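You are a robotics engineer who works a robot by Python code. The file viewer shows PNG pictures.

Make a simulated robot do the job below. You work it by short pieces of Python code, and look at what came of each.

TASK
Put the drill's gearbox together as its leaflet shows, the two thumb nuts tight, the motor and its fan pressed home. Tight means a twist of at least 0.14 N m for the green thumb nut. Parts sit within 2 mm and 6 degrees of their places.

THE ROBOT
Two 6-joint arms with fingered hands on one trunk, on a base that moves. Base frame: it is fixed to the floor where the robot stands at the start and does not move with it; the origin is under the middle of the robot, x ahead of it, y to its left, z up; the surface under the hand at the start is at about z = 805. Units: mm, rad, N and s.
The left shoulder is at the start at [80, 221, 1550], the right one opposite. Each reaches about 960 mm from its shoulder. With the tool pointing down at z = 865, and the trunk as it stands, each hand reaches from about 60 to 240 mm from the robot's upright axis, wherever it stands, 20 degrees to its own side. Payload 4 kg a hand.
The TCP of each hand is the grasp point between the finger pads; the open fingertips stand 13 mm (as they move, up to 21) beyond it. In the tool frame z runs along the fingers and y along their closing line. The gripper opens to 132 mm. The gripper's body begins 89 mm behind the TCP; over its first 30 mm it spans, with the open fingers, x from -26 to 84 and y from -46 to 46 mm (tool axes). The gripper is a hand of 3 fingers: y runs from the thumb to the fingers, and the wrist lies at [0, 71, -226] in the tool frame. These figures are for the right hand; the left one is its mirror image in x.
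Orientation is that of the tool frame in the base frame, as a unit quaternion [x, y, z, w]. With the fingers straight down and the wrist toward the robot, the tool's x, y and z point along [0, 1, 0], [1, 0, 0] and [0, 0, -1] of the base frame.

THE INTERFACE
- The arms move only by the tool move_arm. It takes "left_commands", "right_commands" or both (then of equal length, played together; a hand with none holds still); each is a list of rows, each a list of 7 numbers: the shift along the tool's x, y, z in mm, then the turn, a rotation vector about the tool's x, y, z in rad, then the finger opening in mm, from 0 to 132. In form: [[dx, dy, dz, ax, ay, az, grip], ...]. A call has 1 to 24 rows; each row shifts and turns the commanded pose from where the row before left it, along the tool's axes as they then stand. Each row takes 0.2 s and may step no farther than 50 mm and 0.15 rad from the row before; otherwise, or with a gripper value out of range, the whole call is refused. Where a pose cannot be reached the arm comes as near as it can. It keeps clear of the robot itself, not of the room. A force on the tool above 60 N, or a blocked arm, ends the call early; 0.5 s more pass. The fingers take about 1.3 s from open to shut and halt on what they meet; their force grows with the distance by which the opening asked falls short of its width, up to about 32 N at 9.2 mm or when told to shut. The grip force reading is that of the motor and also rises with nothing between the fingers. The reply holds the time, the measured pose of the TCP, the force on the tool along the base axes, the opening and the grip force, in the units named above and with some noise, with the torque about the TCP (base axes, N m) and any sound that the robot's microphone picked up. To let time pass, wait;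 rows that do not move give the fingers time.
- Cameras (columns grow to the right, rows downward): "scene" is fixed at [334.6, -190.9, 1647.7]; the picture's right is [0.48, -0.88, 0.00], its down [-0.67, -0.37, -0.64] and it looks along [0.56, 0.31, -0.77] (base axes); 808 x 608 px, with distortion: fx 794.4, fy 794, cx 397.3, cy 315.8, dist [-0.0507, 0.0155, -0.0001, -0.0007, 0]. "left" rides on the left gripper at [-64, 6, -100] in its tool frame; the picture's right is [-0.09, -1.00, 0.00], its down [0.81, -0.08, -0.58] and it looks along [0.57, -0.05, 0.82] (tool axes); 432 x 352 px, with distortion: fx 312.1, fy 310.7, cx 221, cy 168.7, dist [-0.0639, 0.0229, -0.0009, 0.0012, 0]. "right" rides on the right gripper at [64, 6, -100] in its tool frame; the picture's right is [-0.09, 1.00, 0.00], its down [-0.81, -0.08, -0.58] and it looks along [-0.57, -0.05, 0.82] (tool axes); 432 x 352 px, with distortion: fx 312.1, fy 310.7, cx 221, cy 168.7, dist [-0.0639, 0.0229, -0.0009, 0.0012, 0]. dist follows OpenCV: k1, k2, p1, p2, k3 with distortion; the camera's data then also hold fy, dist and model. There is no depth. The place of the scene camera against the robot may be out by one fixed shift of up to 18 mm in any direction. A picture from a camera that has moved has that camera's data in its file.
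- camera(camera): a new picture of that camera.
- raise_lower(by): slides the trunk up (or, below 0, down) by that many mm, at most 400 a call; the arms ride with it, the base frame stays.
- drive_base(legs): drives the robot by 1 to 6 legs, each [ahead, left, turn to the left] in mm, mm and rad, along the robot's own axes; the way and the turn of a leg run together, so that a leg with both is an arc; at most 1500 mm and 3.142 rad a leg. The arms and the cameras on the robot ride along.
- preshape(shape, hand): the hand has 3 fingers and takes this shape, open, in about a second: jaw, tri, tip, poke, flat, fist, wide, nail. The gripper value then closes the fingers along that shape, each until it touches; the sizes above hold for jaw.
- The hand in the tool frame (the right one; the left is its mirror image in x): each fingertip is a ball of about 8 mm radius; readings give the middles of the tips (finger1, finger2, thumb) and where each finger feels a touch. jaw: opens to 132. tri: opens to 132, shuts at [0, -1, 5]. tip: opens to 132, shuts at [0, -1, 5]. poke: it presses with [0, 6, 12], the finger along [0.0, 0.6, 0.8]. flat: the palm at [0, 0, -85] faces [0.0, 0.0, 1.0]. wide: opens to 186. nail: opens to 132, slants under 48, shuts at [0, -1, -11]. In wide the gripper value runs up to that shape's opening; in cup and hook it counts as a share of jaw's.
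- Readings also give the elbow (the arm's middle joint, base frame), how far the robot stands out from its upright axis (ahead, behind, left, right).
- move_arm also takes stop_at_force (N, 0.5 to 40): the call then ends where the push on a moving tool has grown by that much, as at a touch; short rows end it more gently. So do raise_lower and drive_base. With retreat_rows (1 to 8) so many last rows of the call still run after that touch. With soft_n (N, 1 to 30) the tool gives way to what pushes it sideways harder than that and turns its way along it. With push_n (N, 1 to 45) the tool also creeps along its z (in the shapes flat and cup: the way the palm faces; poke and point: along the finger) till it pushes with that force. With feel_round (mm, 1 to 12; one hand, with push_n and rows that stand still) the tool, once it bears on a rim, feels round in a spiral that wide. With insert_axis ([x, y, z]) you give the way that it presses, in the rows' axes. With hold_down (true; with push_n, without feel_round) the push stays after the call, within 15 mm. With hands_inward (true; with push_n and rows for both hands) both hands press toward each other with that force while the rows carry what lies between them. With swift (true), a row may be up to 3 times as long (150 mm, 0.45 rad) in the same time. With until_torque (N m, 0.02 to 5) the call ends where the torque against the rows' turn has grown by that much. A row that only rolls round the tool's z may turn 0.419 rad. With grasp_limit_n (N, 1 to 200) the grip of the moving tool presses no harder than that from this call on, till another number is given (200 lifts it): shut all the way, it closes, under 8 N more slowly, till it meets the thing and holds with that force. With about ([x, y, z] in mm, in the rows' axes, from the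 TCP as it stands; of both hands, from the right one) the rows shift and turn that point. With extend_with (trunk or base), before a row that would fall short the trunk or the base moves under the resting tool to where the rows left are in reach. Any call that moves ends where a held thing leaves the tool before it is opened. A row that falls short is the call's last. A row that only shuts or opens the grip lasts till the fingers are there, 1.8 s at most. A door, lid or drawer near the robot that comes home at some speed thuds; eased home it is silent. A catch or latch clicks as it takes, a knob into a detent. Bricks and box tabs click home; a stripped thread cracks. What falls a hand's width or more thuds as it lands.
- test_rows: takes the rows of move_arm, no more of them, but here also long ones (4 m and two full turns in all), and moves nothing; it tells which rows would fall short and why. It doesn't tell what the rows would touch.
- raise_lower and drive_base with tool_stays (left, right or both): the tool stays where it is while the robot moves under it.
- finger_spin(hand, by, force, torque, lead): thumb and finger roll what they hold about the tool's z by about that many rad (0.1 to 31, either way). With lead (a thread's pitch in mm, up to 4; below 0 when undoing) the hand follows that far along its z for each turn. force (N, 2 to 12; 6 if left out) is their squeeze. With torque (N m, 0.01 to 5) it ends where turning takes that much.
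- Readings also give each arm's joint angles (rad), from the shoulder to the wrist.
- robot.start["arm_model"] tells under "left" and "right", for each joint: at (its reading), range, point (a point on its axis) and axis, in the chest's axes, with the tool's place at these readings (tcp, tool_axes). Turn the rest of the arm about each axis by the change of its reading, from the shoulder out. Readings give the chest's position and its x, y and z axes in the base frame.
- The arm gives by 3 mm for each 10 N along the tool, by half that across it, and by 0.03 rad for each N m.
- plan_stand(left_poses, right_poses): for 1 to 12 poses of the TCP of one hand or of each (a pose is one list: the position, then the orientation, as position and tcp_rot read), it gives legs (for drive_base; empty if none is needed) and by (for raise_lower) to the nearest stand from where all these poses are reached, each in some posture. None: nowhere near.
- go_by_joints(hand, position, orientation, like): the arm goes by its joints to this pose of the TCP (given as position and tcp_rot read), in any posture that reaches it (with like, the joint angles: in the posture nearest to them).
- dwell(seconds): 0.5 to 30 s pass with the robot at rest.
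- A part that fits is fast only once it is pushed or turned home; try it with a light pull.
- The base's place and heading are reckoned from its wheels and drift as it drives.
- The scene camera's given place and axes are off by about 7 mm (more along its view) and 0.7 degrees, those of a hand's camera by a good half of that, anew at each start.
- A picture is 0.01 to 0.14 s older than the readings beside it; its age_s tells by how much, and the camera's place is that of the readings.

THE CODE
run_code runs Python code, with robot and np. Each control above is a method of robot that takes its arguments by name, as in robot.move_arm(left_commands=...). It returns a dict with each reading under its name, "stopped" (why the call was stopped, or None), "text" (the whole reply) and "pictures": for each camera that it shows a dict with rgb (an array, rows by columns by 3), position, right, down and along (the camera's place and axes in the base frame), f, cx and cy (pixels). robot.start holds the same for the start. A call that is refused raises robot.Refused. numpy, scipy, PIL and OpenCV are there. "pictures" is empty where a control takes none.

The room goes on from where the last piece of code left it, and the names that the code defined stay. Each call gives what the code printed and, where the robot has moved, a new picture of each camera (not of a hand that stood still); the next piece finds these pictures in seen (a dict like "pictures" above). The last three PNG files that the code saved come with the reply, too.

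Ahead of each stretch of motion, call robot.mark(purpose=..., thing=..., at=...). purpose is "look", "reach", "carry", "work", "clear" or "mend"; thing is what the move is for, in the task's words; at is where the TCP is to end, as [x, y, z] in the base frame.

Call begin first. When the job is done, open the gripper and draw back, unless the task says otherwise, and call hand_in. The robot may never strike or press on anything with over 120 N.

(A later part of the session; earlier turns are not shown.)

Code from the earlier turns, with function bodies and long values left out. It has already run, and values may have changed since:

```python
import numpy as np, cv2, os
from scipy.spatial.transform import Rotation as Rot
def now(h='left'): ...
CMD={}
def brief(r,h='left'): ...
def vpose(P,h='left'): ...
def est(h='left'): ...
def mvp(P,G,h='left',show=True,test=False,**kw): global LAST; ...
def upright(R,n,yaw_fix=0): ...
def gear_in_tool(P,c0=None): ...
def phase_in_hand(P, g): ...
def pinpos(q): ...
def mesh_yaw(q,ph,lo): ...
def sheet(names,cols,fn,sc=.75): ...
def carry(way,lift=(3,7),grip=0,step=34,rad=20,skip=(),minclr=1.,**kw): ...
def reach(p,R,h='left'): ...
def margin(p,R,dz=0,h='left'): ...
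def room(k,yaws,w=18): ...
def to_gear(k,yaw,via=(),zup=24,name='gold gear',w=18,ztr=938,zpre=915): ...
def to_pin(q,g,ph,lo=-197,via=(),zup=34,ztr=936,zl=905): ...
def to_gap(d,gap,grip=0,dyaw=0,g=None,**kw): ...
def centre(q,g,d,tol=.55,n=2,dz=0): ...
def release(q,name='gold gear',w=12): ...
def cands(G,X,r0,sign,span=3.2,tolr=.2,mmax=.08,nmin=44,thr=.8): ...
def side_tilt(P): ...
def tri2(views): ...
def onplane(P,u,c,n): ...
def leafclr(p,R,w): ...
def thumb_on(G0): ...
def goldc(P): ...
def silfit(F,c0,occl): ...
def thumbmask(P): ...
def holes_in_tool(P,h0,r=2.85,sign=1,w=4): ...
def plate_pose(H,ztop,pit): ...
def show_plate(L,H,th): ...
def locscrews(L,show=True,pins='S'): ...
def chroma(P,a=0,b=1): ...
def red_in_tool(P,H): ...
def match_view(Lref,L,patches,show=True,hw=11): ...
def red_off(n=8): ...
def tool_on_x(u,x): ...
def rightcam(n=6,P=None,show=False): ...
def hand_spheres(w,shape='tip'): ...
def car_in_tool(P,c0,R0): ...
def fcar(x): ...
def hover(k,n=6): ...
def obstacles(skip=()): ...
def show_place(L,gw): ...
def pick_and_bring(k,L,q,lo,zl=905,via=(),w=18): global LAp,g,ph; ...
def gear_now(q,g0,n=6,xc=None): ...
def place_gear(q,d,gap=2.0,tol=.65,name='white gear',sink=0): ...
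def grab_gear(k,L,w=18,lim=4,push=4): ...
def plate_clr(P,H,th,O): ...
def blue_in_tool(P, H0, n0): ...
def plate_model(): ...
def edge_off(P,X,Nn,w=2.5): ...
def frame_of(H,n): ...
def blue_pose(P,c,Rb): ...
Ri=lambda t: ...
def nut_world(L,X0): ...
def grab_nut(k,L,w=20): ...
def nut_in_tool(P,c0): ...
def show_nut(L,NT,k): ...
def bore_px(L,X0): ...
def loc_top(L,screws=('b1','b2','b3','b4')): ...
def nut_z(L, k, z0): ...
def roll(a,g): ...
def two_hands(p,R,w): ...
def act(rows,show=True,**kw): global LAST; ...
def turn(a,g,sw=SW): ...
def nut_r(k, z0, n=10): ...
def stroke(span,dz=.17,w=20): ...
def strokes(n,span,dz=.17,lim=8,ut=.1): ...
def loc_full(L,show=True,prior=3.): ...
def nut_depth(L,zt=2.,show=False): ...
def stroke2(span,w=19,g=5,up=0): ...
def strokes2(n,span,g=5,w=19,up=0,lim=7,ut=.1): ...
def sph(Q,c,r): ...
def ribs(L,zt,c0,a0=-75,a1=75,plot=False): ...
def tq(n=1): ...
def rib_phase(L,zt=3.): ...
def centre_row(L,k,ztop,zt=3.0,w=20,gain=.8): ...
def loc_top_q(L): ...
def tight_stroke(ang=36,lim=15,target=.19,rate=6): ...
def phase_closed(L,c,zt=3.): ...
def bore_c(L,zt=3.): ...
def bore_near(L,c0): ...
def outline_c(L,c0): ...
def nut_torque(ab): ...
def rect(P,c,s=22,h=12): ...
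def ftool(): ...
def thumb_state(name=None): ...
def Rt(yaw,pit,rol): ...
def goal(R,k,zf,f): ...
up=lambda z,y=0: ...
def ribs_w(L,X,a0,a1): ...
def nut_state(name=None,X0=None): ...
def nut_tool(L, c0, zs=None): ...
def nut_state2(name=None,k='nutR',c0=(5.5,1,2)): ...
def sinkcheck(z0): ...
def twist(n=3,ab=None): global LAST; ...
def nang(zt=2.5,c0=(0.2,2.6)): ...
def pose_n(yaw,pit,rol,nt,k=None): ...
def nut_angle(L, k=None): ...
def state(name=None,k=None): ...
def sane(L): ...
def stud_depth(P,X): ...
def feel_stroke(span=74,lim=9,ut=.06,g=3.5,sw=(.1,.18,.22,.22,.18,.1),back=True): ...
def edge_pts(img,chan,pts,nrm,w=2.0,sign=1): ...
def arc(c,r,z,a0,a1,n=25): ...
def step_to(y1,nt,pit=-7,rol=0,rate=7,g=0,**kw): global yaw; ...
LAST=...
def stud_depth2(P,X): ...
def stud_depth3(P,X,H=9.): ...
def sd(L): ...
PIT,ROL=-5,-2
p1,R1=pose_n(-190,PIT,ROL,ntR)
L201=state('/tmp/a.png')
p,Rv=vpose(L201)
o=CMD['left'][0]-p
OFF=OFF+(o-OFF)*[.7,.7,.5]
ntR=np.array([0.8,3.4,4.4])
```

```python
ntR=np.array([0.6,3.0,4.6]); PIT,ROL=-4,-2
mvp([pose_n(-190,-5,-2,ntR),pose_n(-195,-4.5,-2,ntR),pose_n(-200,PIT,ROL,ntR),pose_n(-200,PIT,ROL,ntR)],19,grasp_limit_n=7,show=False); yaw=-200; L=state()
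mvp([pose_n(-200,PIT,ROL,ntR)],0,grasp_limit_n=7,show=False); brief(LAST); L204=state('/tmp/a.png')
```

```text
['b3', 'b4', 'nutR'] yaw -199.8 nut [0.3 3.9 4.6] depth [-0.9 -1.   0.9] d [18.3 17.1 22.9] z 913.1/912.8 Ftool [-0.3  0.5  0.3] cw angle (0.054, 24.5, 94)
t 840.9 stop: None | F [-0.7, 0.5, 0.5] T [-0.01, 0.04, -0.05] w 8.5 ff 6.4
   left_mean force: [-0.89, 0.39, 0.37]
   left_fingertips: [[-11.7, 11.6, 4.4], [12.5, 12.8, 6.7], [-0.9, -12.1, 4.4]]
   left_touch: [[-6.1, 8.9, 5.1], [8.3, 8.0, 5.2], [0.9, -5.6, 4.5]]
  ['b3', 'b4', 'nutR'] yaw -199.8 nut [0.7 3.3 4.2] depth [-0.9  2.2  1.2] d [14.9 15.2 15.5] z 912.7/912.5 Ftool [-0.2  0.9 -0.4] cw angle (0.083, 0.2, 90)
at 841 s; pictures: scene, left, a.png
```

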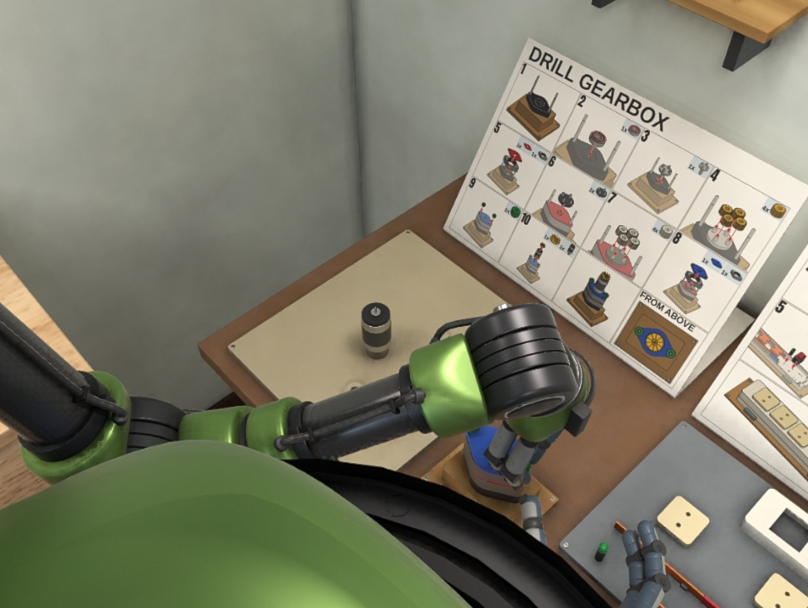

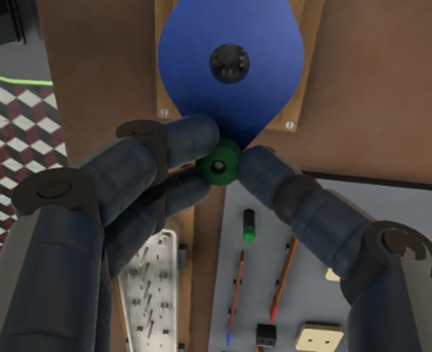

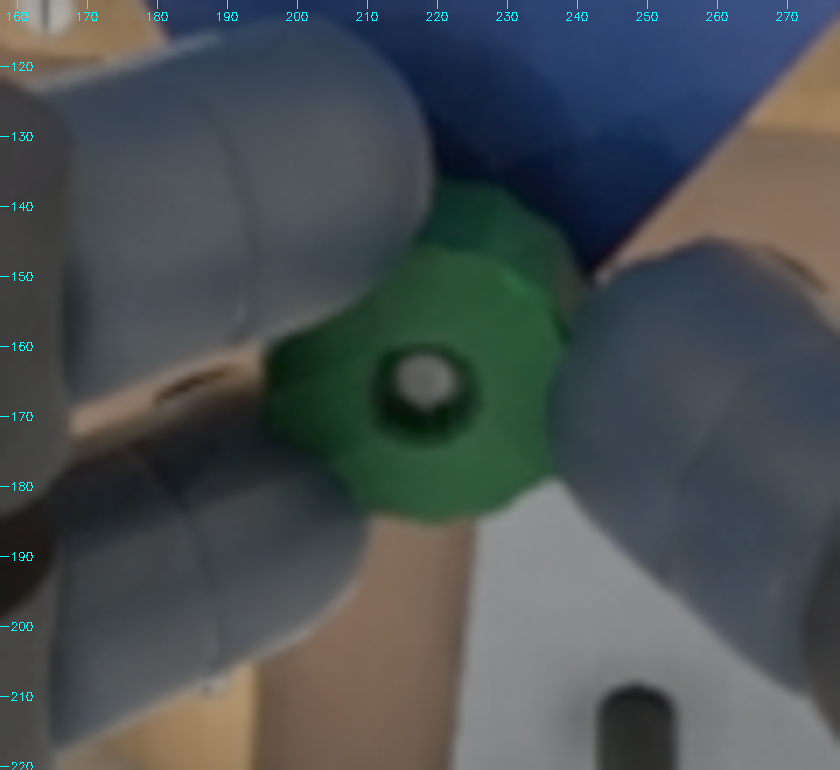

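```python
step_to(-213,ntR,PIT,ROL,rate=4.4,g=0,grasp_limit_n=22,until_torque=.2); L205=L=state('/tmp/a.png'); sd(L)
if LAST['left_fingertips'][2][1]<-10: twist(2,ab=L['nt']*[1,1,0])
```

```text
t 842.1 None F [2.4, 0.7, -0.7] T [0.01, 0.03, 0.1] w 8.9 ff 22.0 [[-12.2, 9.7, 4.5], [11.9, 11.8, 5.2], [-0.2, -11.5, 3.4]] [[-7.6, 7.4, 3.9], [8.3, 7.0, 5.7], [1.5, -5.3, 3.4]]
  ['b3', 'nutR'] yaw -212.8 nut [0.7 3.4 3.3] depth [0.3 1.8 1.1] d [14.4 14.  14.9] z 911.7/912.1 Ftool [-1.9 -1.7  0.7] cw angle (0.081, 5.7, 61)
  depth 1.25 res 0.29 r 8.56 n 64 mad 0.06 cw 4.6 amp 0.09
  twist [0.11 0.09] mean 0.096 F [ 2.68  0.7  -0.25] w 8.9 ff 21.5 [[-12.2, 9.7, 4.5], [11.9, 11.8, 5.2], [-0.2, -11.5, 3.4]] [[-7.2, 7.0, 4.2], [7.5, 7.5, 4.9], [1.0, -4.8, 3.0]] t 843.1
at 843 s; pictures: scene, left, a.png
```

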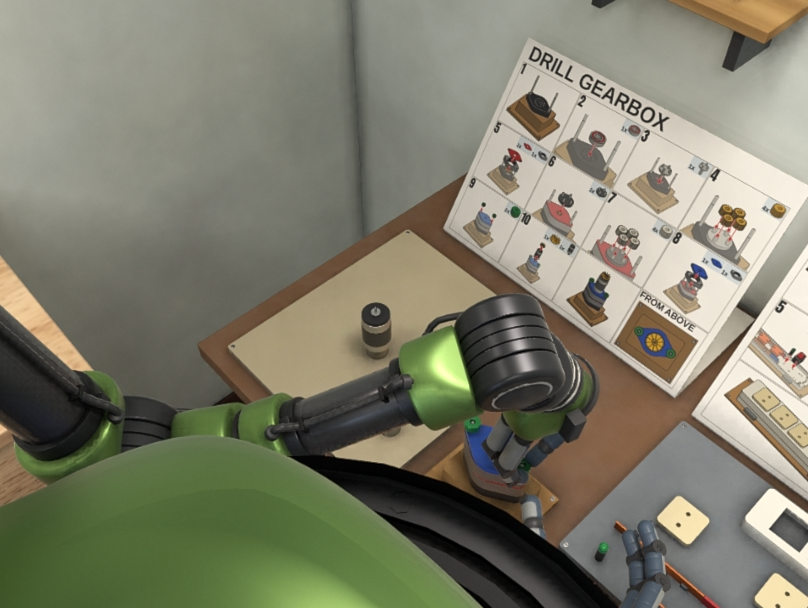

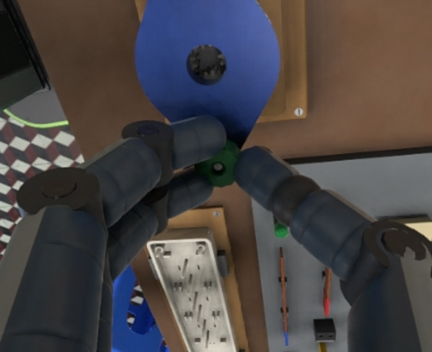

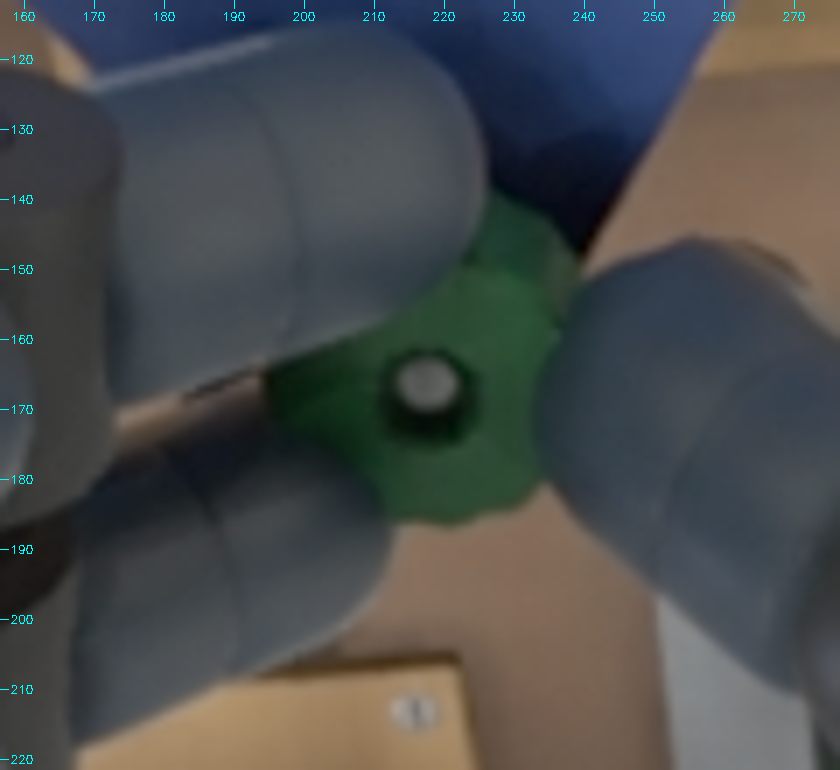

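```python
ntR=ntR+[0,0,.4]
step_to(-226,ntR,PIT,ROL,rate=4.4,g=0,grasp_limit_n=26,until_torque=.1); L206=L=state('/tmp/a.png'); sd(L)
if LAST['left_fingertips'][2][1]<-9.5: twist(3,ab=L['nt']*[1,1,0])
print([l for l in LAST['text'].split('\n') if 'reach' in l or 'allow' in l or 'joint' in l])
```

```text
t 844.1 None F [6.0, 2.7, 0.9] T [0.01, 0.03, 0.06] w 9.0 ff 26.0 [[-11.9, 9.9, 3.5], [11.9, 11.8, 5.2], [-0.2, -11.5, 3.4]] [[-7.4, 7.5, 3.6], [7.6, 8.3, 4.9], [0.9, -5.4, 3.3]]
  ['b3', 'nutR'] yaw -223.1 nut [1.3 3.3 4. ] depth [-1.5  0.9  0.4] d [14.6 13.7 14.9] z 912.5/913.6 Ftool [-6.1 -2.5 -0.8] cw angle (0.113, 13.4, 73)
  depth 1.15 res 0.30 r 8.71 n 64 mad 0.05 cw 13.1 amp 0.10
  twist [0.08 0.15 0.12] mean 0.114 F [6.28 2.45 0.11] w 9.0 ff 26.2 [[-11.9, 9.9, 3.5], [11.9, 11.8, 5.2], [-0.2, -11.5, 3.4]] [[-6.5, 7.2, 4.8], [7.6, 8.3, 4.8], [0.2, -5.4, 3.2]] t 845.6
['left_joint angles: [-0.628, 0.136, 0.0, 1.874, -0.134, -1.398, -3.004]', 'right_joint angles: [0.459, -0.288, 0.0, 1.689, 1.812, -1.901, 0.298]']
at 846 s; pictures: scene, left, a.png
```

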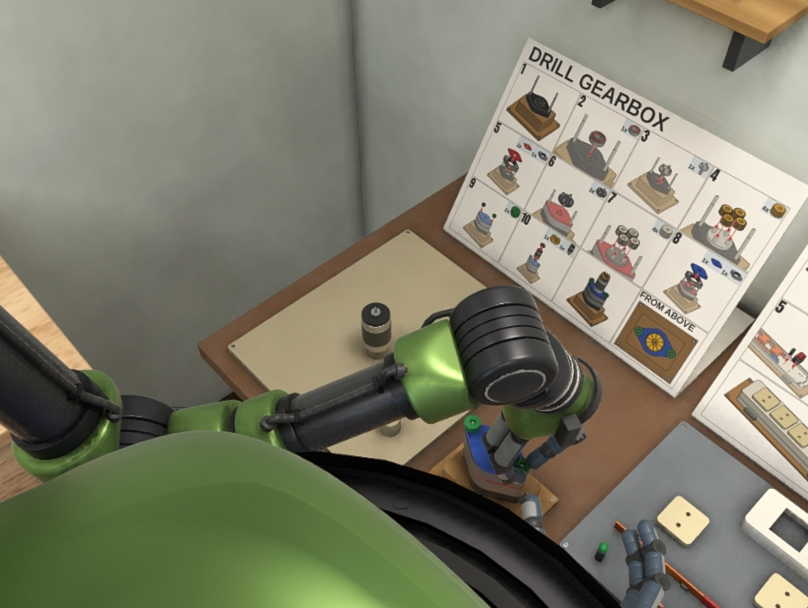

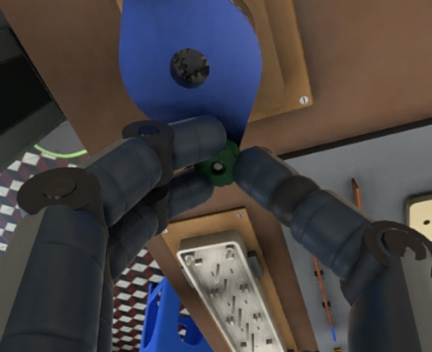

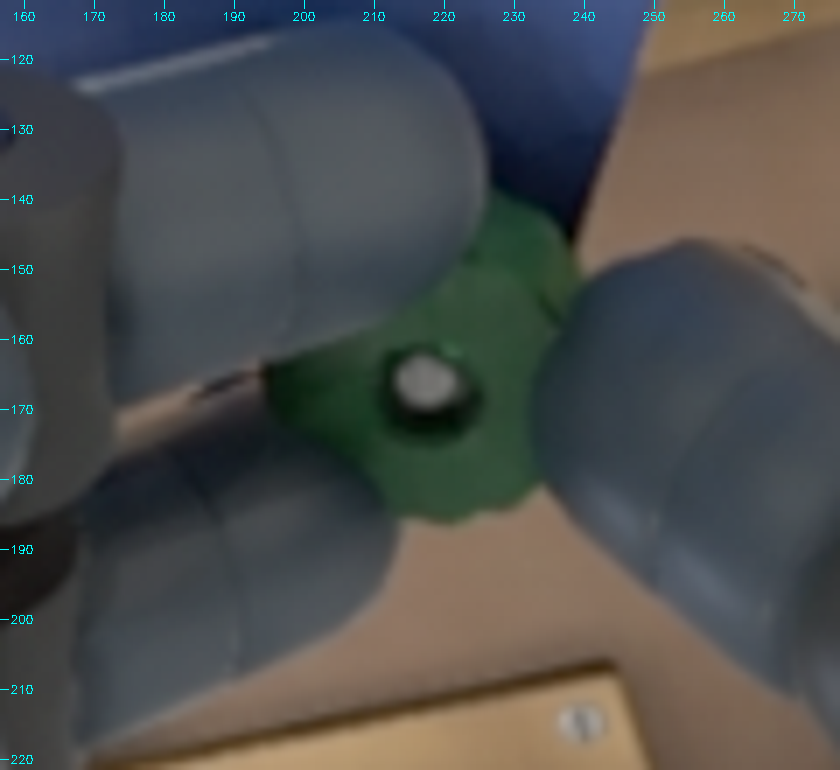

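```python
def r_stroke(lim=26,y0=-198,y1=-221,nt=(0.6,3.0,4.7),n=3):
    global yaw
    nt=np.array(nt,float); ys=yaw
    mvp([pose_n(ys,PIT,ROL,nt)]+[pose_n(ys+(y0-ys)*s,PIT,ROL,nt) for s in (.12,.37,.63,.88,1)],19,grasp_limit_n=7,show=False); yaw=y0; La=state(); sd(La)
    mvp([pose_n(y0,PIT,ROL,nt)],0,grasp_limit_n=7,show=False); L=state(); print('  closed',LAST['left_width'],LAST['left_fingertips'])
    if L['nt'][1]-LAST['left_fingertips'][2][1]<14.5: print('slack'); return None
    step_to(y1,nt+[0,0,.3],PIT,ROL,rate=4.6,g=0,grasp_limit_n=lim,until_torque=.19); L=state('/tmp/a.png'); sd(L)
    if LAST['left_fingertips'][2][1]<-9.5: return twist(n,ab=L['nt']*[1,1,0])
tw=r_stroke()
```

```text
['b3', 'nutR'] yaw -195.5 nut [-1.7  2.3  3.6] depth [-0.5  1.1  1.2] d [16.6 19.6 17. ] z 912.1/913.9 Ftool [-0.2  0.3 -0.7] cw angle (0.078, 14.9, 94)
  depth 1.34 res 0.11 r 8.57 n 139 mad 0.04 cw 13.6 amp 0.10
  ['b3', 'nutR'] yaw -195.5 nut [-1.7  2.2  4.1] depth [-0.3  0.5  1.5] d [16.3 16.4 16.3] z 912.6/914.1 Ftool [ 0.4 -0.2 -0.4] cw angle (0.1, 14.4, 94)
  closed 10.4 [[-12.6, 14.2, 5.0], [12.5, 10.4, 4.6], [-0.6, -14.2, 4.4]]
t 851.6 None F [1.2, 0.0, -0.7] T [0.03, -0.01, 0.12] w 8.8 ff 25.9 [[-12.5, 13.1, 4.3], [12.1, 5.9, 2.2], [0.0, -11.4, 2.7]] [[-9.3, 8.5, 5.5], [7.1, 5.2, 3.0], [0.1, -4.9, 3.3]]
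  ['b3', 'nutR'] yaw -218.3 nut [-1.8  3.3  3.8] depth [-0.6 -1.2  0. ] d [14.5 14.2 14.9] z 912.2/912.5 Ftool [-0.7 -1.   0.7] cw angle (0.058, 23.4, 71)
  depth 1.13 res 0.08 r 8.58 n 66 mad 0.04 cw 23.8 amp 0.09
  twist [0.13 0.13 0.14] mean 0.134 F [1.29 0.15 0.1 ] w 8.7 ff 25.7 [[-12.5, 13.1, 4.3], [12.2, 5.9, 4.2], [0.0, -11.4, 2.7]] [[-8.4, 9.0, 4.5], [7.5, 5.1, 4.3], [-0.3, -5.3, 3.5]] t 853.1
at 853 s; pictures: scene, left, a.png
```

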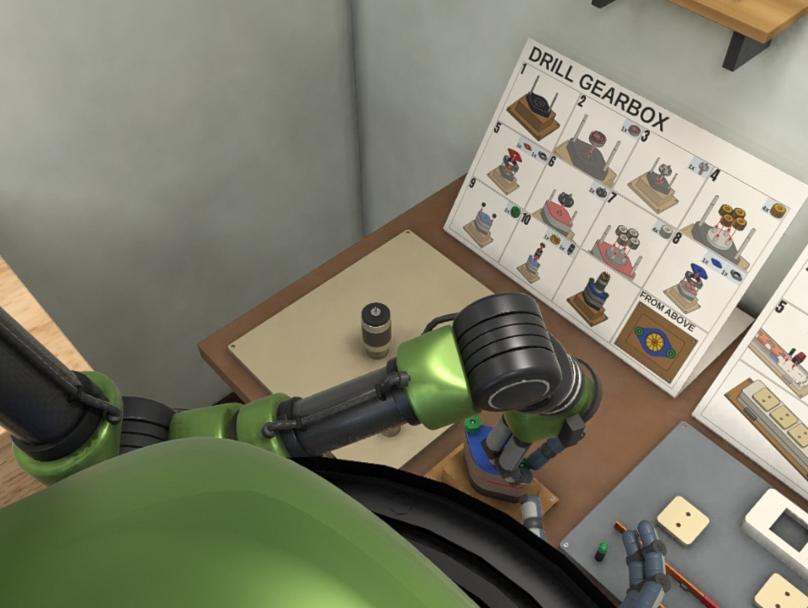

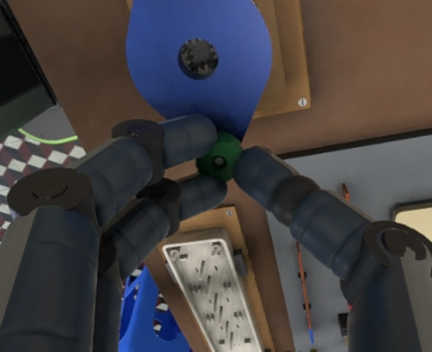

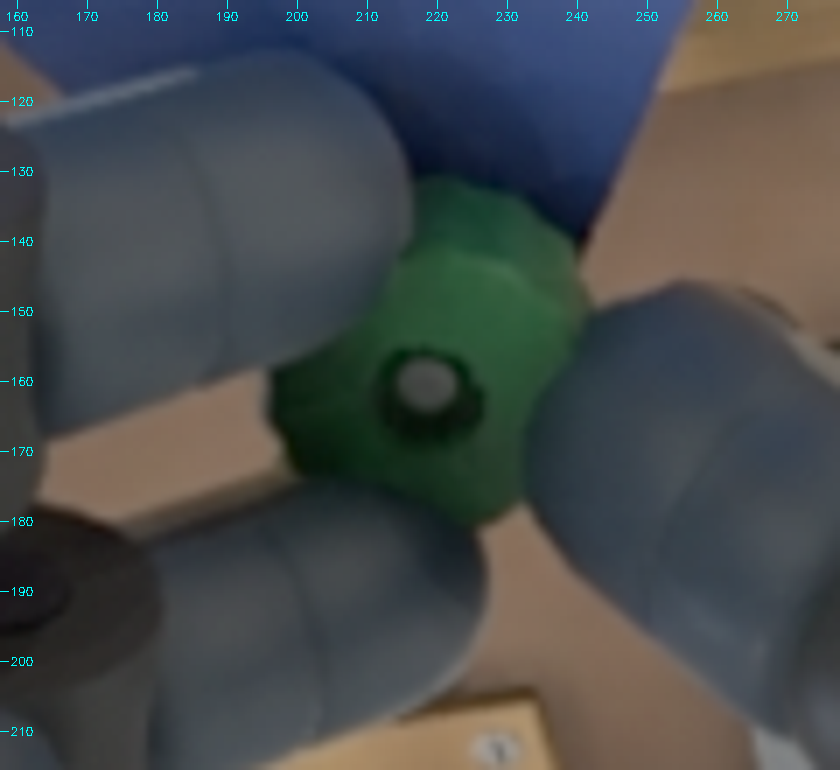

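```python
OFF=OFF+Rt(-208,PIT,ROL)@np.array([-2.2,0,0])*[1,1,0]
tw=r_stroke(lim=29,y0=-200,y1=-224,n=4)
```

```text
['b3', 'b4', 'nutR'] yaw -197.7 nut [1.  2.4 3.8] depth [-0.4 -0.  -0.9] d [18.9 15.3 17.1] z 912.4/914.0 Ftool [2.8 0.5 0.7] cw angle (0.059, 21.1, 94)
  depth 1.36 res 0.29 r 8.62 n 141 mad 0.05 cw 22.7 amp 0.09
  ['b3', 'b4', 'nutR'] yaw -197.7 nut [2.2 2.5 3.6] depth [1.3 0.4 2.3] d [16.  17.2 15.7] z 912.2/913.8 Ftool [-0.6  0.2 -0.5] cw angle (0.069, 22.4, 94)
  closed 7.8 [[-12.2, 9.3, 5.9], [11.9, 16.6, 4.8], [-0.3, -13.1, 4.9]]
t 857.7 None F [4.8, -14.5, 3.2] T [-0.13, -0.1, 0.07] w 4.4 ff 28.8 [[-12.1, -7.1, -1.6], [11.9, 2.7, 1.4], [0.2, -2.6, -1.1]] [None, [6.2, 5.3, 4.3], [0.1, -1.1, 4.8]]
  ['b3'] yaw -221.5 nut [-2.3  7.5  7.9] depth [-9.  -5.8 -8.3] d [17.8 15.3 10.9] z 916.1/916.9 Ftool [  7.6 -13.   -4.2] cw angle None
  (outline hidden)
at 858 s; pictures: scene, left, a.png
```

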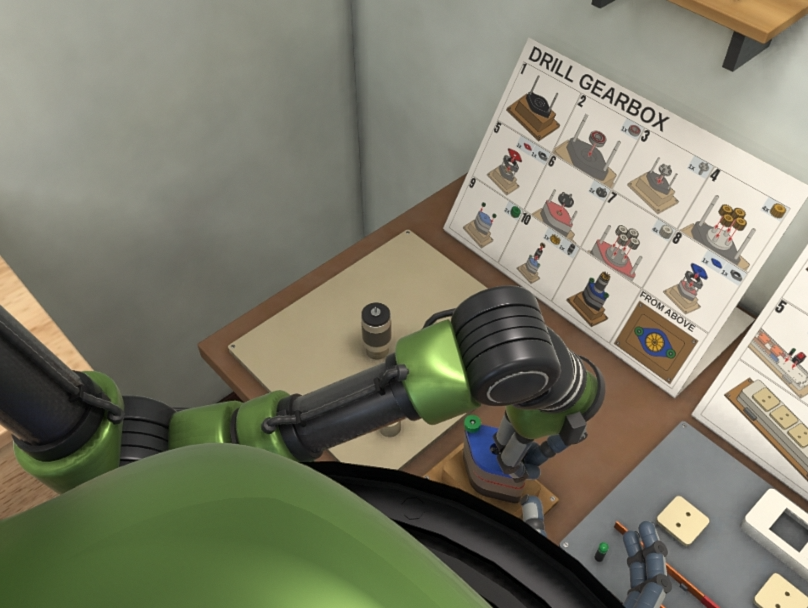

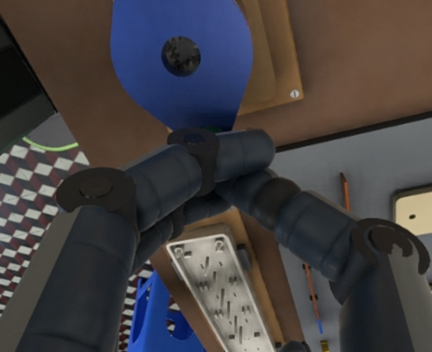

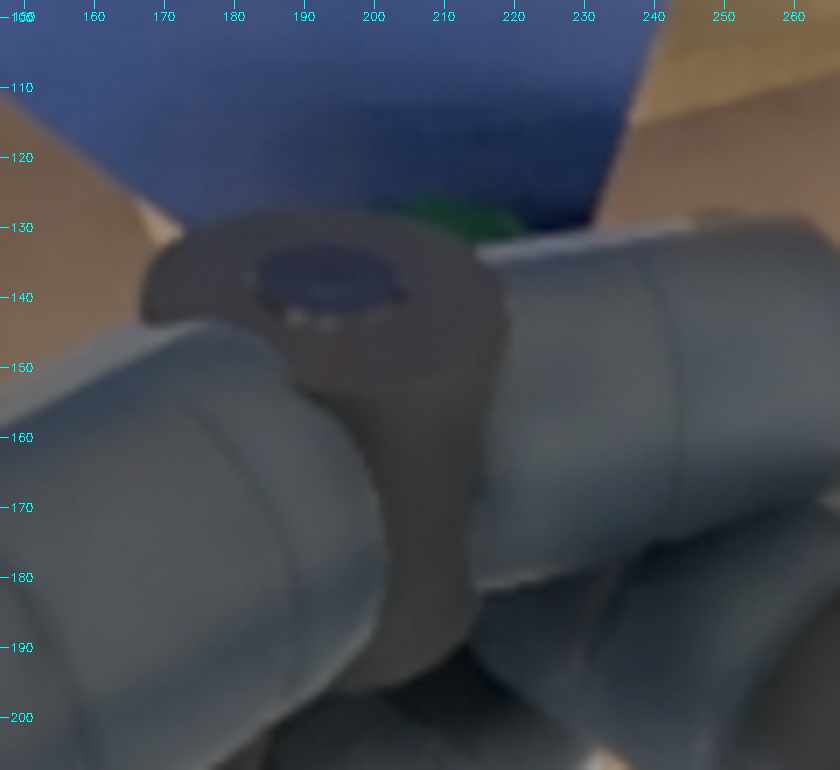

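```python
robot.mark(purpose='mend',thing='right thumb nut',at=[757,-95,927])
p0,R0=CMD['left']; pa=est(); d=(pa-p0)*[1,1,0]; print(d,pa)
mvp([(p0+d*a+[0,0,z],R0) for a,z in ((.4,5),(.6,10),(.6,15))],0,grasp_limit_n=3)
assert np.abs(LAST['left_contact_force']).max()<4
CMD['left']=(est(),now()[1]); OFF=np.array([1.0,-.9,-.35]); yaw=-198; ntR=np.array([0.2,2.8,4.7])
p0,R0=CMD['left']; p1,R1=pose_n(-198,PIT,ROL,ntR); p1=p1+[0,0,9]; rv=Rot.from_matrix(R1@R0.T).as_rotvec()
P=[(p0+(p1-p0)*[a,a,s],Rot.from_rotvec(rv*a).as_matrix()@R0) for a,s in ((.1,0),(.35,0),(.62,.1),(.86,.5),(1,1),(1,1))]
mvp(P,20,test=True); L207=state('/tmp/a.png'); sd(L207)
```

```text
[-0.31 -6.46  0.  ] [ 759.24 -102.42  916.17]
t 859.0 stop: stopped in row 3 (left hand): the held thing left the tool; the commanded pose is now the measured one | F [0.8, 0.3, 0.7] T [0.0, 0.02, -0.01] w 0.3 ff 4.7
   left_fingertips: [[-12.2, -3.6, 1.1], [12.3, 8.2, 3.5], [0.3, -2.5, 1.0]]
   stopped in row 3 (left hand): the held thing left the tool; the commanded pose is now the measured one
   est [ 756.85 -100.48  926.11] moved [-2.39  1.95  9.94] cmd [ 756.85 -100.48  926.11] yaw -221.51 tilt [-1.64  4.29]
t 860.6 stop: None | F [0.9, -1.1, 0.3] T [0.0, 0.0, -0.02] w 19.6 ff 0.1
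   left_fingertips: [[-12.0, 18.1, 4.8], [11.7, 17.7, 4.8], [0.3, -19.3, 4.0]]
   est [758.63 -96.52 921.78] moved [ 1.78  3.95 -4.34] cmd [758.78 -96.83 921.85] yaw -198.20 tilt [-3.33  3.  ]
  ['b3', 'b4', 'nutR'] yaw -198.2 nut [ 0.5  2.8 12.6] depth [-9.3 -8.6 -7. ] d [19.1 18.4 22.7] z 921.1/922.1 Ftool [ 0.8 -1.2 -0.4] cw angle (0.067, 21.4, 94)
  depth 1.40 res 0.02 r 8.66 n 157 mad 0.04 cw 21.3 amp 0.07
at 861 s; pictures: scene, left, a.png
```

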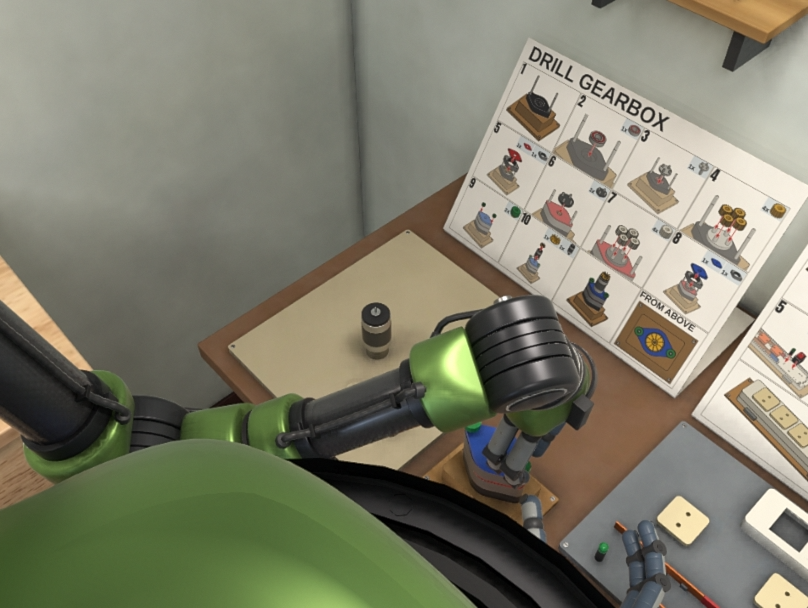

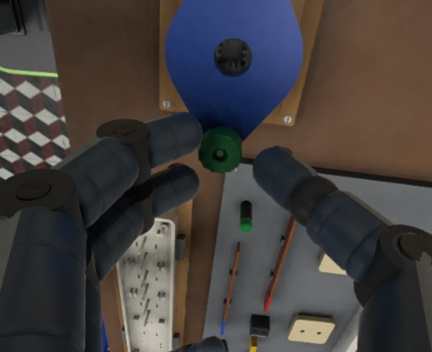

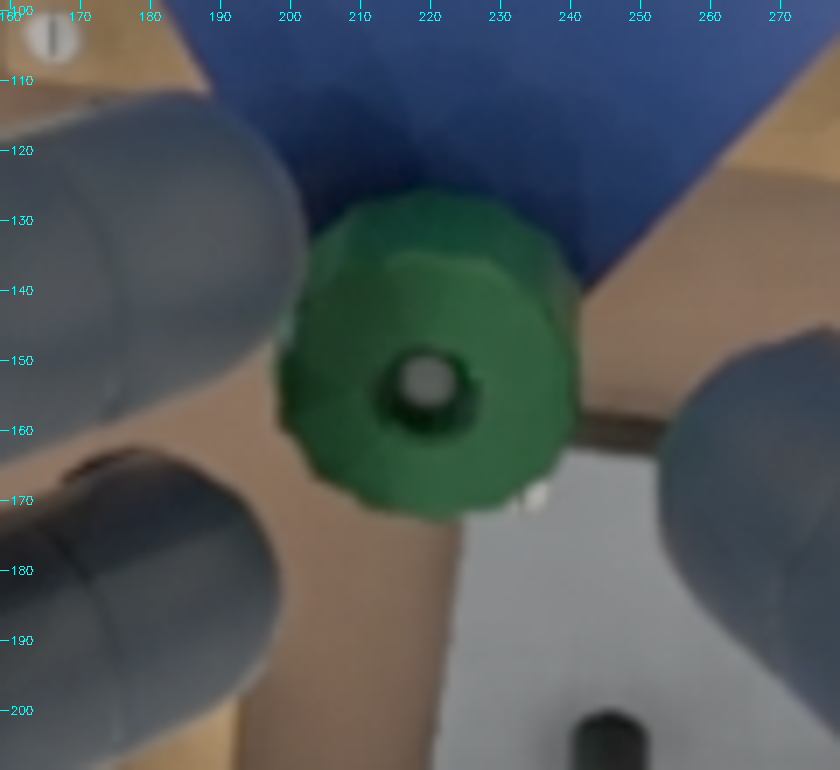

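```python
robot.mark(purpose='work',thing='right thumb nut',at=[757,-96,913])
ntR=np.array([0.1,2.4,5.1])
mvp([(pose_n(-198,PIT,ROL,ntR)[0]+[0,0,z],R1) for z in (5,2,0,0)],20,show=False,grasp_limit_n=7); L=state()
if abs(L['nt'][0]-.1)<.9 and 3.9<L['nt'][2]<5.2:
    mvp([pose_n(-198,PIT,ROL,ntR)],0,grasp_limit_n=7,show=False); brief(LAST); L208=state('/tmp/a.png')
```

```text
['b3', 'b4', 'nutR'] yaw -198.3 nut [0.8 3.3 4. ] depth [-0.7  0.1  1.6] d [19.6 18.1 22.5] z 912.5/912.8 Ftool [ 0.6 -0.5 -0.6] cw angle (0.074, 21.5, 94)
t 862.6 stop: None | F [0.1, 0.0, 0.0] T [0.0, 0.01, -0.03] w 8.6 ff 5.1
   left_mean force: [-0.26, 0.0, -0.18]
   left_fingertips: [[-11.9, 11.2, 4.2], [11.6, 13.9, 6.8], [-0.1, -12.9, 3.5]]
   left_touch: [[-6.1, 7.9, 4.9], [6.1, 9.7, 4.8], [1.6, -6.3, 3.3]]
  ['b3', 'b4', 'nutR'] yaw -198.2 nut [1.1 2.8 3.9] depth [-0.6  2.5  0.7] d [15.4 15.4 15.8] z 912.4/912.4 Ftool [-0.  -0.1 -0. ] cw angle (0.065, 23.4, 94)
at 863 s; pictures: scene, left, a.png
```

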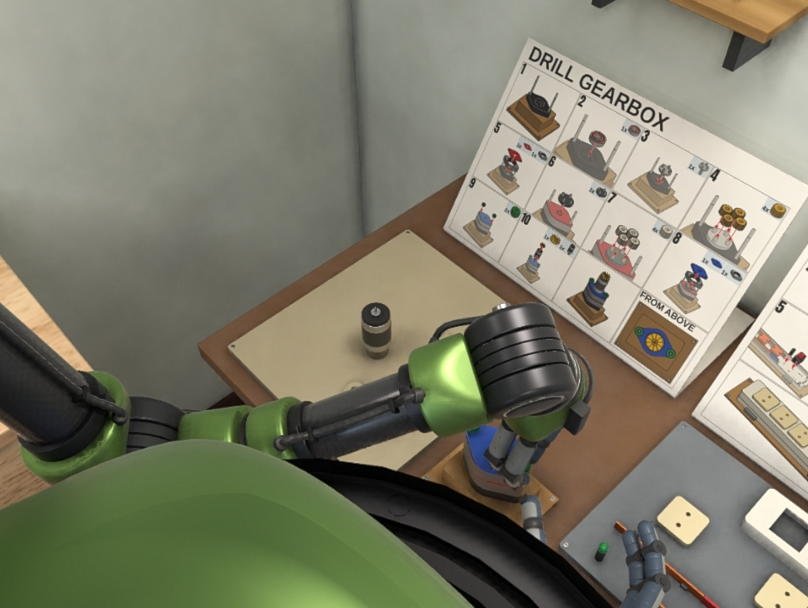

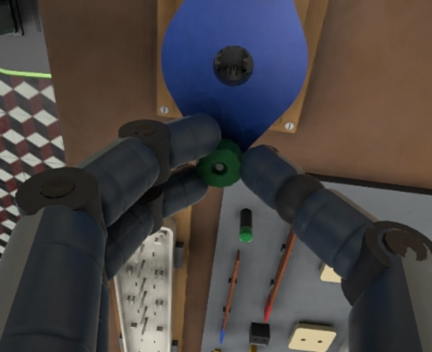

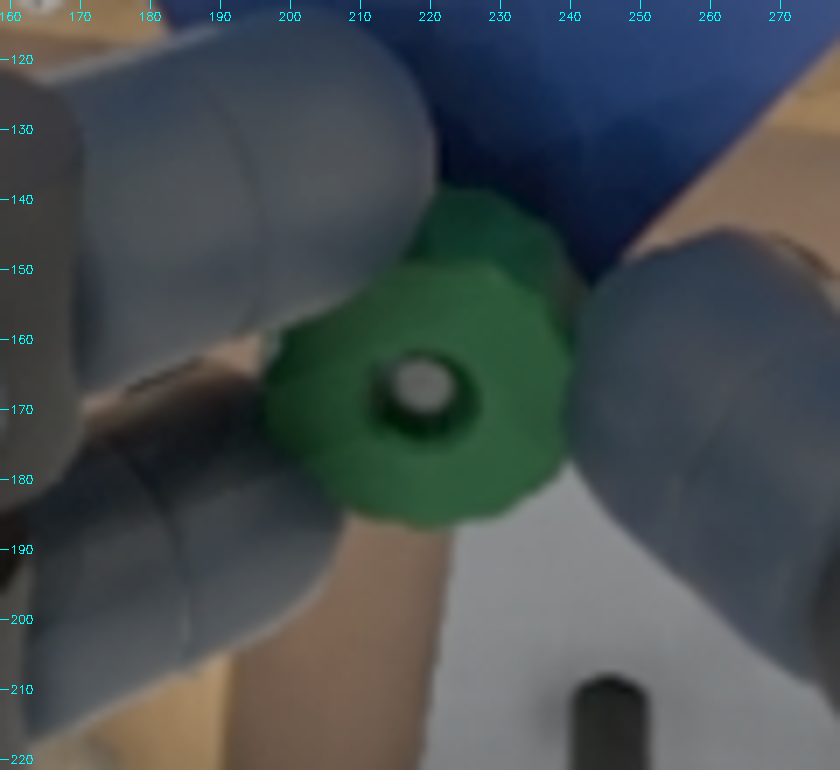

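```python
ntR=np.array([-0.3,2.4,5.3]); yaw=-198
step_to(-207,ntR,PIT,ROL,rate=4.5,g=0,grasp_limit_n=19); L=state()
if L['nt'][1]-LAST['left_fingertips'][2][1]>14.3 and LAST['left_fingertips'][0][1]>8.5:
    step_to(-221,ntR+[0,0,.2],PIT,ROL,rate=4.7,g=0,grasp_limit_n=26,until_torque=.15); L209=L=state('/tmp/a.png'); sd(L)
    if LAST['left_fingertips'][2][1]<-9.5: twist(4,ab=L['nt']*[1,1,0])
```

```text
t 863.5 None F [1.7, -0.7, -0.5] T [0.01, -0.05, 0.06] w 8.7 ff 18.9 [[-11.9, 11.2, 4.2], [12.2, 11.4, 5.4], [-0.3, -12.4, 3.1]] [[-8.3, 7.4, 3.9], [6.7, 8.7, 5.0], [-1.4, -6.2, 3.2]]
  ['b3', 'nutR'] yaw -207.0 nut [0.4 3.2 3.1] depth [0.2 2.2 1. ] d [14.7 14.3 15.6] z 911.6/912.7 Ftool [-0.1 -1.9  0.4] cw angle (0.063, 22.7, 87)
t 864.7 None F [1.8, -1.9, 0.5] T [-0.02, -0.01, 0.14] w 8.6 ff 26.3 [[-11.9, 11.2, 4.2], [12.6, 10.8, 3.8], [-0.2, -10.7, 2.6]] [[-8.0, 7.2, 3.8], [7.3, 8.2, 3.7], [-0.1, -5.7, 1.9]]
  ['b3', 'nutR'] yaw -220.7 nut [-0.1  3.2  3. ] depth [0.3 0.7 0.4] d [14.3 14.8 13.9] z 911.5/912.3 Ftool [ 0.2 -2.6 -0.7] cw angle (0.061, 1.8, 82)
  depth 1.21 res 0.12 r 8.64 n 74 mad 0.04 cw 1.2 amp 0.09
  twist [0.15 0.13 0.15 0.15] mean 0.143 F [ 1.94 -2.58 -0.11] w 8.6 ff 26.8 [[-11.9, 11.2, 4.2], [12.6, 10.8, 3.8], [-0.2, -10.7, 2.6]] [[-7.4, 8.3, 4.0], [7.4, 7.5, 3.4], [-0.7, -6.0, 2.8]] t 866.8
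at 867 s; pictures: scene, left, a.png
```

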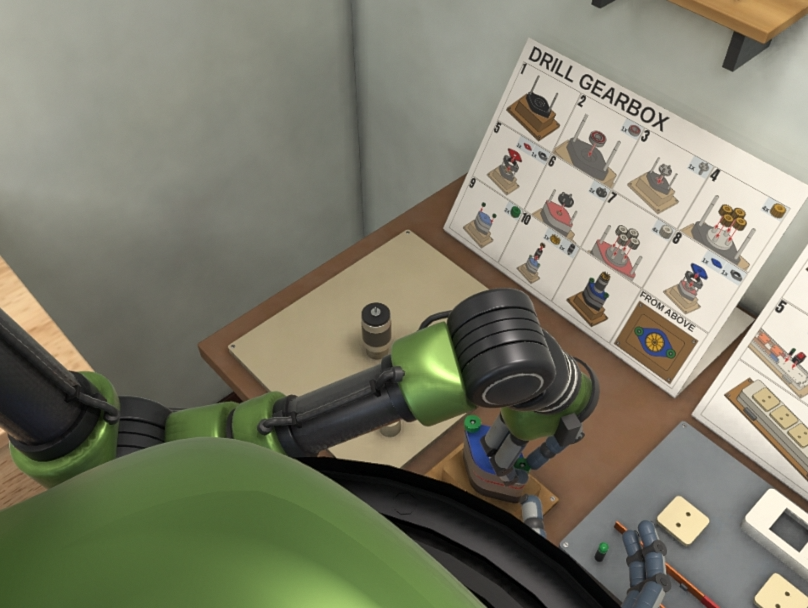

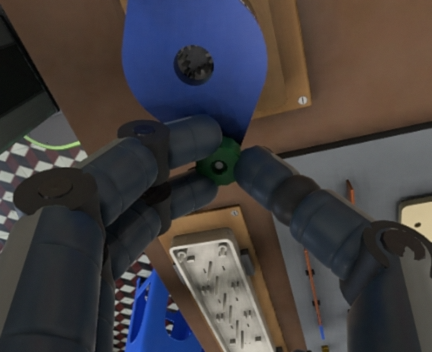

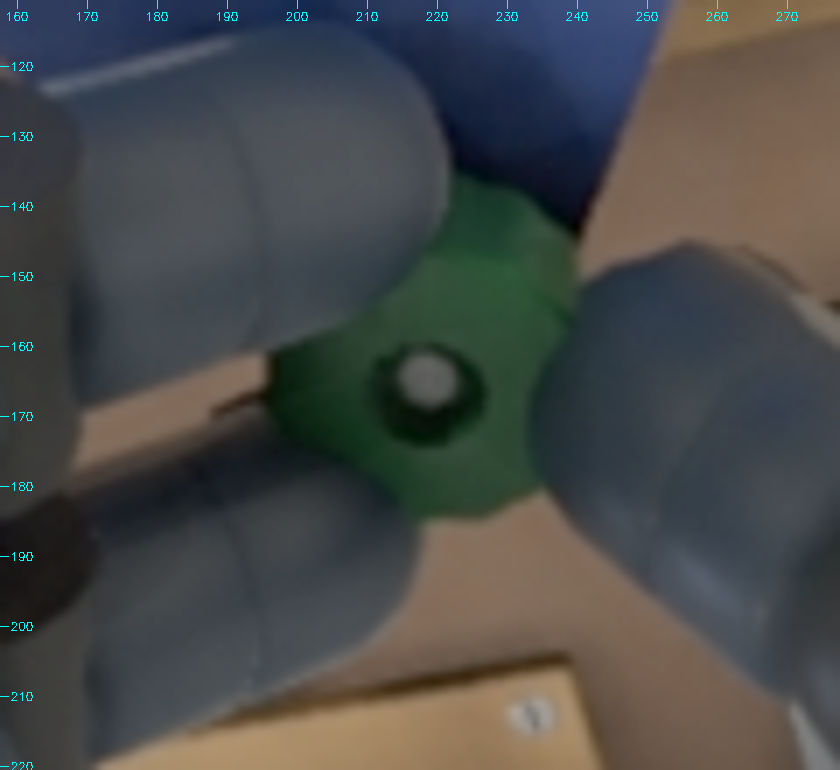

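```python
def r_stroke(y0=-195,y1=-222,nt=(-0.2,2.4,5.3),lims=(19,27),n=4):
    global yaw
    nt=np.array(nt,float); ys=yaw
    mvp([CMD['left']]+[pose_n(ys+(y0-ys)*s,PIT,ROL,nt) for s in (.12,.37,.63,.88,1,1)],19,grasp_limit_n=7,show=False); yaw=y0; La=state(); sd(La)
    if not(abs(La['nt'][0]-.2)<1.2 and 3.4<La['nt'][2]<5.4): print('off'); return None
    mvp([CMD['left']],0,grasp_limit_n=7,show=False); L=state(); print('  closed',LAST['left_width'],LAST['left_fingertips'])
    if L['nt'][1]-LAST['left_fingertips'][2][1]<14.5: print('slack'); return None
    step_to(y0-9,nt,PIT,ROL,rate=4.5,g=0,grasp_limit_n=lims[0]); L=state()
    if not(L['nt'][1]-LAST['left_fingertips'][2][1]>14.0 and LAST['left_fingertips'][0][1]>8.5): print('slack'); return None
    step_to(y1,nt+[0,0,.2],PIT,ROL,rate=4.6,g=0,grasp_limit_n=lims[1],until_torque=.16); L=state('/tmp/a.png'); sd(L)
    if LAST['left_fingertips'][2][1]<-9.5: return twist(n,ab=L['nt']*[1,1,0])
tw=r_stroke()
```

```text
['b3', 'b4', 'nutR'] yaw -195.1 nut [-0.3  3.3  3.5] depth [0.6 1.3 2.8] d [18.2 17.8 22.8] z 911.9/912.8 Ftool [0.3 1.1 0.2] cw angle (0.076, 25.5, 94)
  depth 1.49 res 0.10 r 8.67 n 143 mad 0.03 cw 0.6 amp 0.10
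  ['b3', 'b4', 'nutR'] yaw -195.2 nut [-0.2  3.2  3.9] depth [-0.5  1.1  1.2] d [15.9 15.1 16.4] z 912.4/913.1 Ftool [0.1 0.5 0.6] cw angle (0.105, 0.7, 94)
  closed 9.7 [[-12.6, 13.2, 4.4], [12.0, 12.1, 5.2], [0.5, -13.2, 4.0]]
t 871.6 None F [1.8, -0.8, 0.1] T [0.02, 0.0, 0.0] w 9.3 ff 14.5 [[-11.8, 12.3, 4.4], [12.0, 10.6, 3.7], [0.2, -11.6, 2.7]] [[-7.1, 8.9, 5.6], [6.8, 7.9, 4.6], [-1.2, -5.9, 4.5]]
  ['b3', 'b4', 'nutR'] yaw -204.1 nut [-0.5  3.5  3.6] depth [-0.2  0.   0.2] d [14.3 14.4 15.2] z 912.0/913.5 Ftool [-0.  -2.  -0.2] cw angle (0.082, 1.5, 81)
t 873.1 None F [-3.3, -3.4, 0.1] T [0.01, -0.01, 0.16] w 8.7 ff 27.4 [[-11.5, 12.4, 6.0], [11.4, 7.6, 3.8], [0.4, -11.0, 2.7]] [[-9.0, 8.4, 4.9], [7.2, 5.4, 4.0], [0.2, -5.4, 2.8]]
  ['b3', 'nutR'] yaw -221.7 nut [-1.3  3.6  3.2] depth [1.9 0.7 0.6] d [13.6 13.3 14.7] z 911.6/912.2 Ftool [ 4.7  0.2 -0.2] cw angle (0.088, 3.9, 77)
  depth 1.32 res 0.42 r 8.61 n 67 mad 0.07 cw 2.6 amp 0.13
  twist [0.17 0.14 0.14 0.09] mean 0.135 F [-3.22 -2.95  0.29] w 8.7 ff 27.1 [[-11.5, 12.4, 6.0], [11.4, 7.6, 3.8], [0.5, -11.1, 2.2]] [[-8.9, 9.0, 5.2], [6.9, 5.8, 3.8], [-0.1, -5.0, 3.4]] t 875.1
at 875 s; pictures: scene, a.png
```

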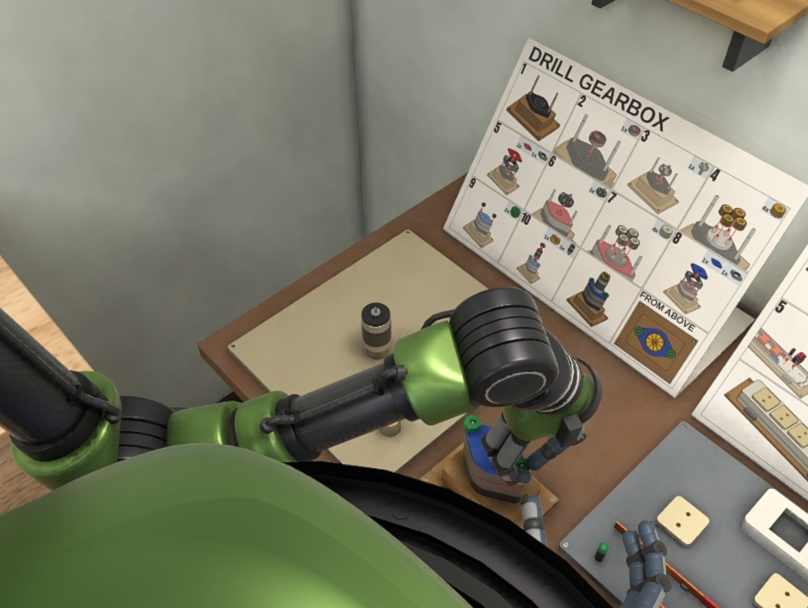

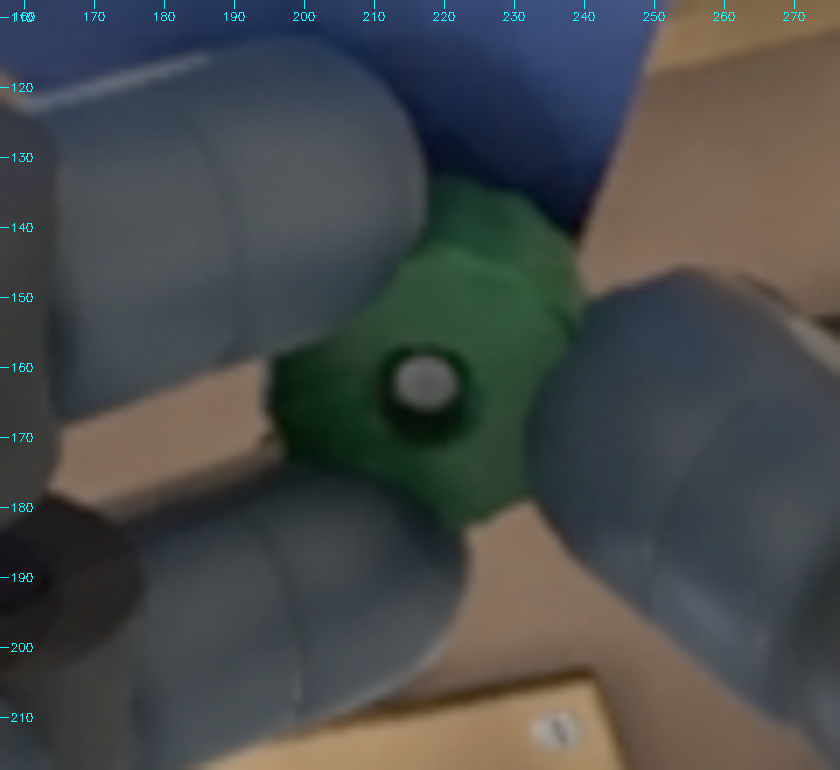

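```python
def r_stroke(y0=-197,y1=-222.5,nt=(-0.2,2.4,5.5),lim=28,n=4):
    global yaw
    nt=np.array(nt,float); ys=yaw
    mvp([CMD['left']]+[pose_n(ys+(y0-ys)*s,PIT,ROL,nt) for s in (.12,.37,.63,.88,1,1)],19,grasp_limit_n=7,show=False); yaw=y0; La=state(); sd(La)
    if not(abs(La['nt'][0]+.2)<1.2 and 3.4<La['nt'][2]<5.4): print('off'); return None
    mvp([CMD['left']],0,grasp_limit_n=7,show=False); L=state(); print('  closed',LAST['left_width'],LAST['left_fingertips'])
    if L['nt'][1]-LAST['left_fingertips'][2][1]<14.5: print('slack'); return None
    step_to(y1,nt+[0.4,0,.2],PIT,ROL,rate=4.3,g=0,grasp_limit_n=lim,until_torque=.21); L=state('/tmp/a.png'); sd(L)
    if LAST['left_fingertips'][2][1]<-9.5: return twist(n,ab=L['nt']*[1,1,0])
tw=r_stroke()
```

```text
['b3', 'b4', 'nutR'] yaw -197.3 nut [0.3 3.2 3.6] depth [ 0.7 -0.3  1.1] d [18.6 15.7 18.4] z 912.1/912.1 Ftool [ 0.6  1.7 -0.2] cw angle (0.075, 2.7, 94)
  depth 1.32 res 0.15 r 8.61 n 143 mad 0.04 cw 1.6 amp 0.10
  ['b3', 'b4', 'nutR'] yaw -197.3 nut [0.6 3.4 3.8] depth [0.3 0.8 0.7] d [14.8 15.2 16. ] z 912.2/912.4 Ftool [-1.3 -0.5  0.7] cw angle (0.094, 1.4, 94)
  closed 10.1 [[-11.9, 11.2, 5.0], [11.4, 14.0, 5.0], [0.0, -12.6, 3.3]]
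t 881.6 None F [-2.1, -3.3, -0.7] T [0.02, -0.04, 0.15] w 8.4 ff 27.5 [[-11.9, 10.9, 4.6], [11.5, 10.6, 4.0], [-0.1, -10.8, 3.0]] [[-8.7, 8.3, 4.6], [7.4, 8.2, 4.1], [-0.4, -5.2, 3.4]]
  ['b3', 'nutR'] yaw -222.2 nut [0.1 3.5 3.9] depth [-0.2  0.   0.1] d [14.2 13.4 14.3] z 912.3/913.9 Ftool [ 3.9 -0.7  0.5] cw angle (0.096, 5.0, 74)
  depth 1.13 res 0.13 r 8.67 n 64 mad 0.05 cw 5.1 amp 0.10
  twist [0.16 0.11 0.14 0.15] mean 0.142 F [-1.8  -3.98  0.14] w 8.4 ff 28.1 [[-11.9, 10.9, 4.6], [11.5, 10.6, 4.0], [-0.1, -10.8, 3.0]] [[-7.9, 8.4, 5.0], [6.3, 7.8, 4.4], [0.3, -4.5, 2.9]] t 883.6
at 884 s; pictures: scene, a.png
```

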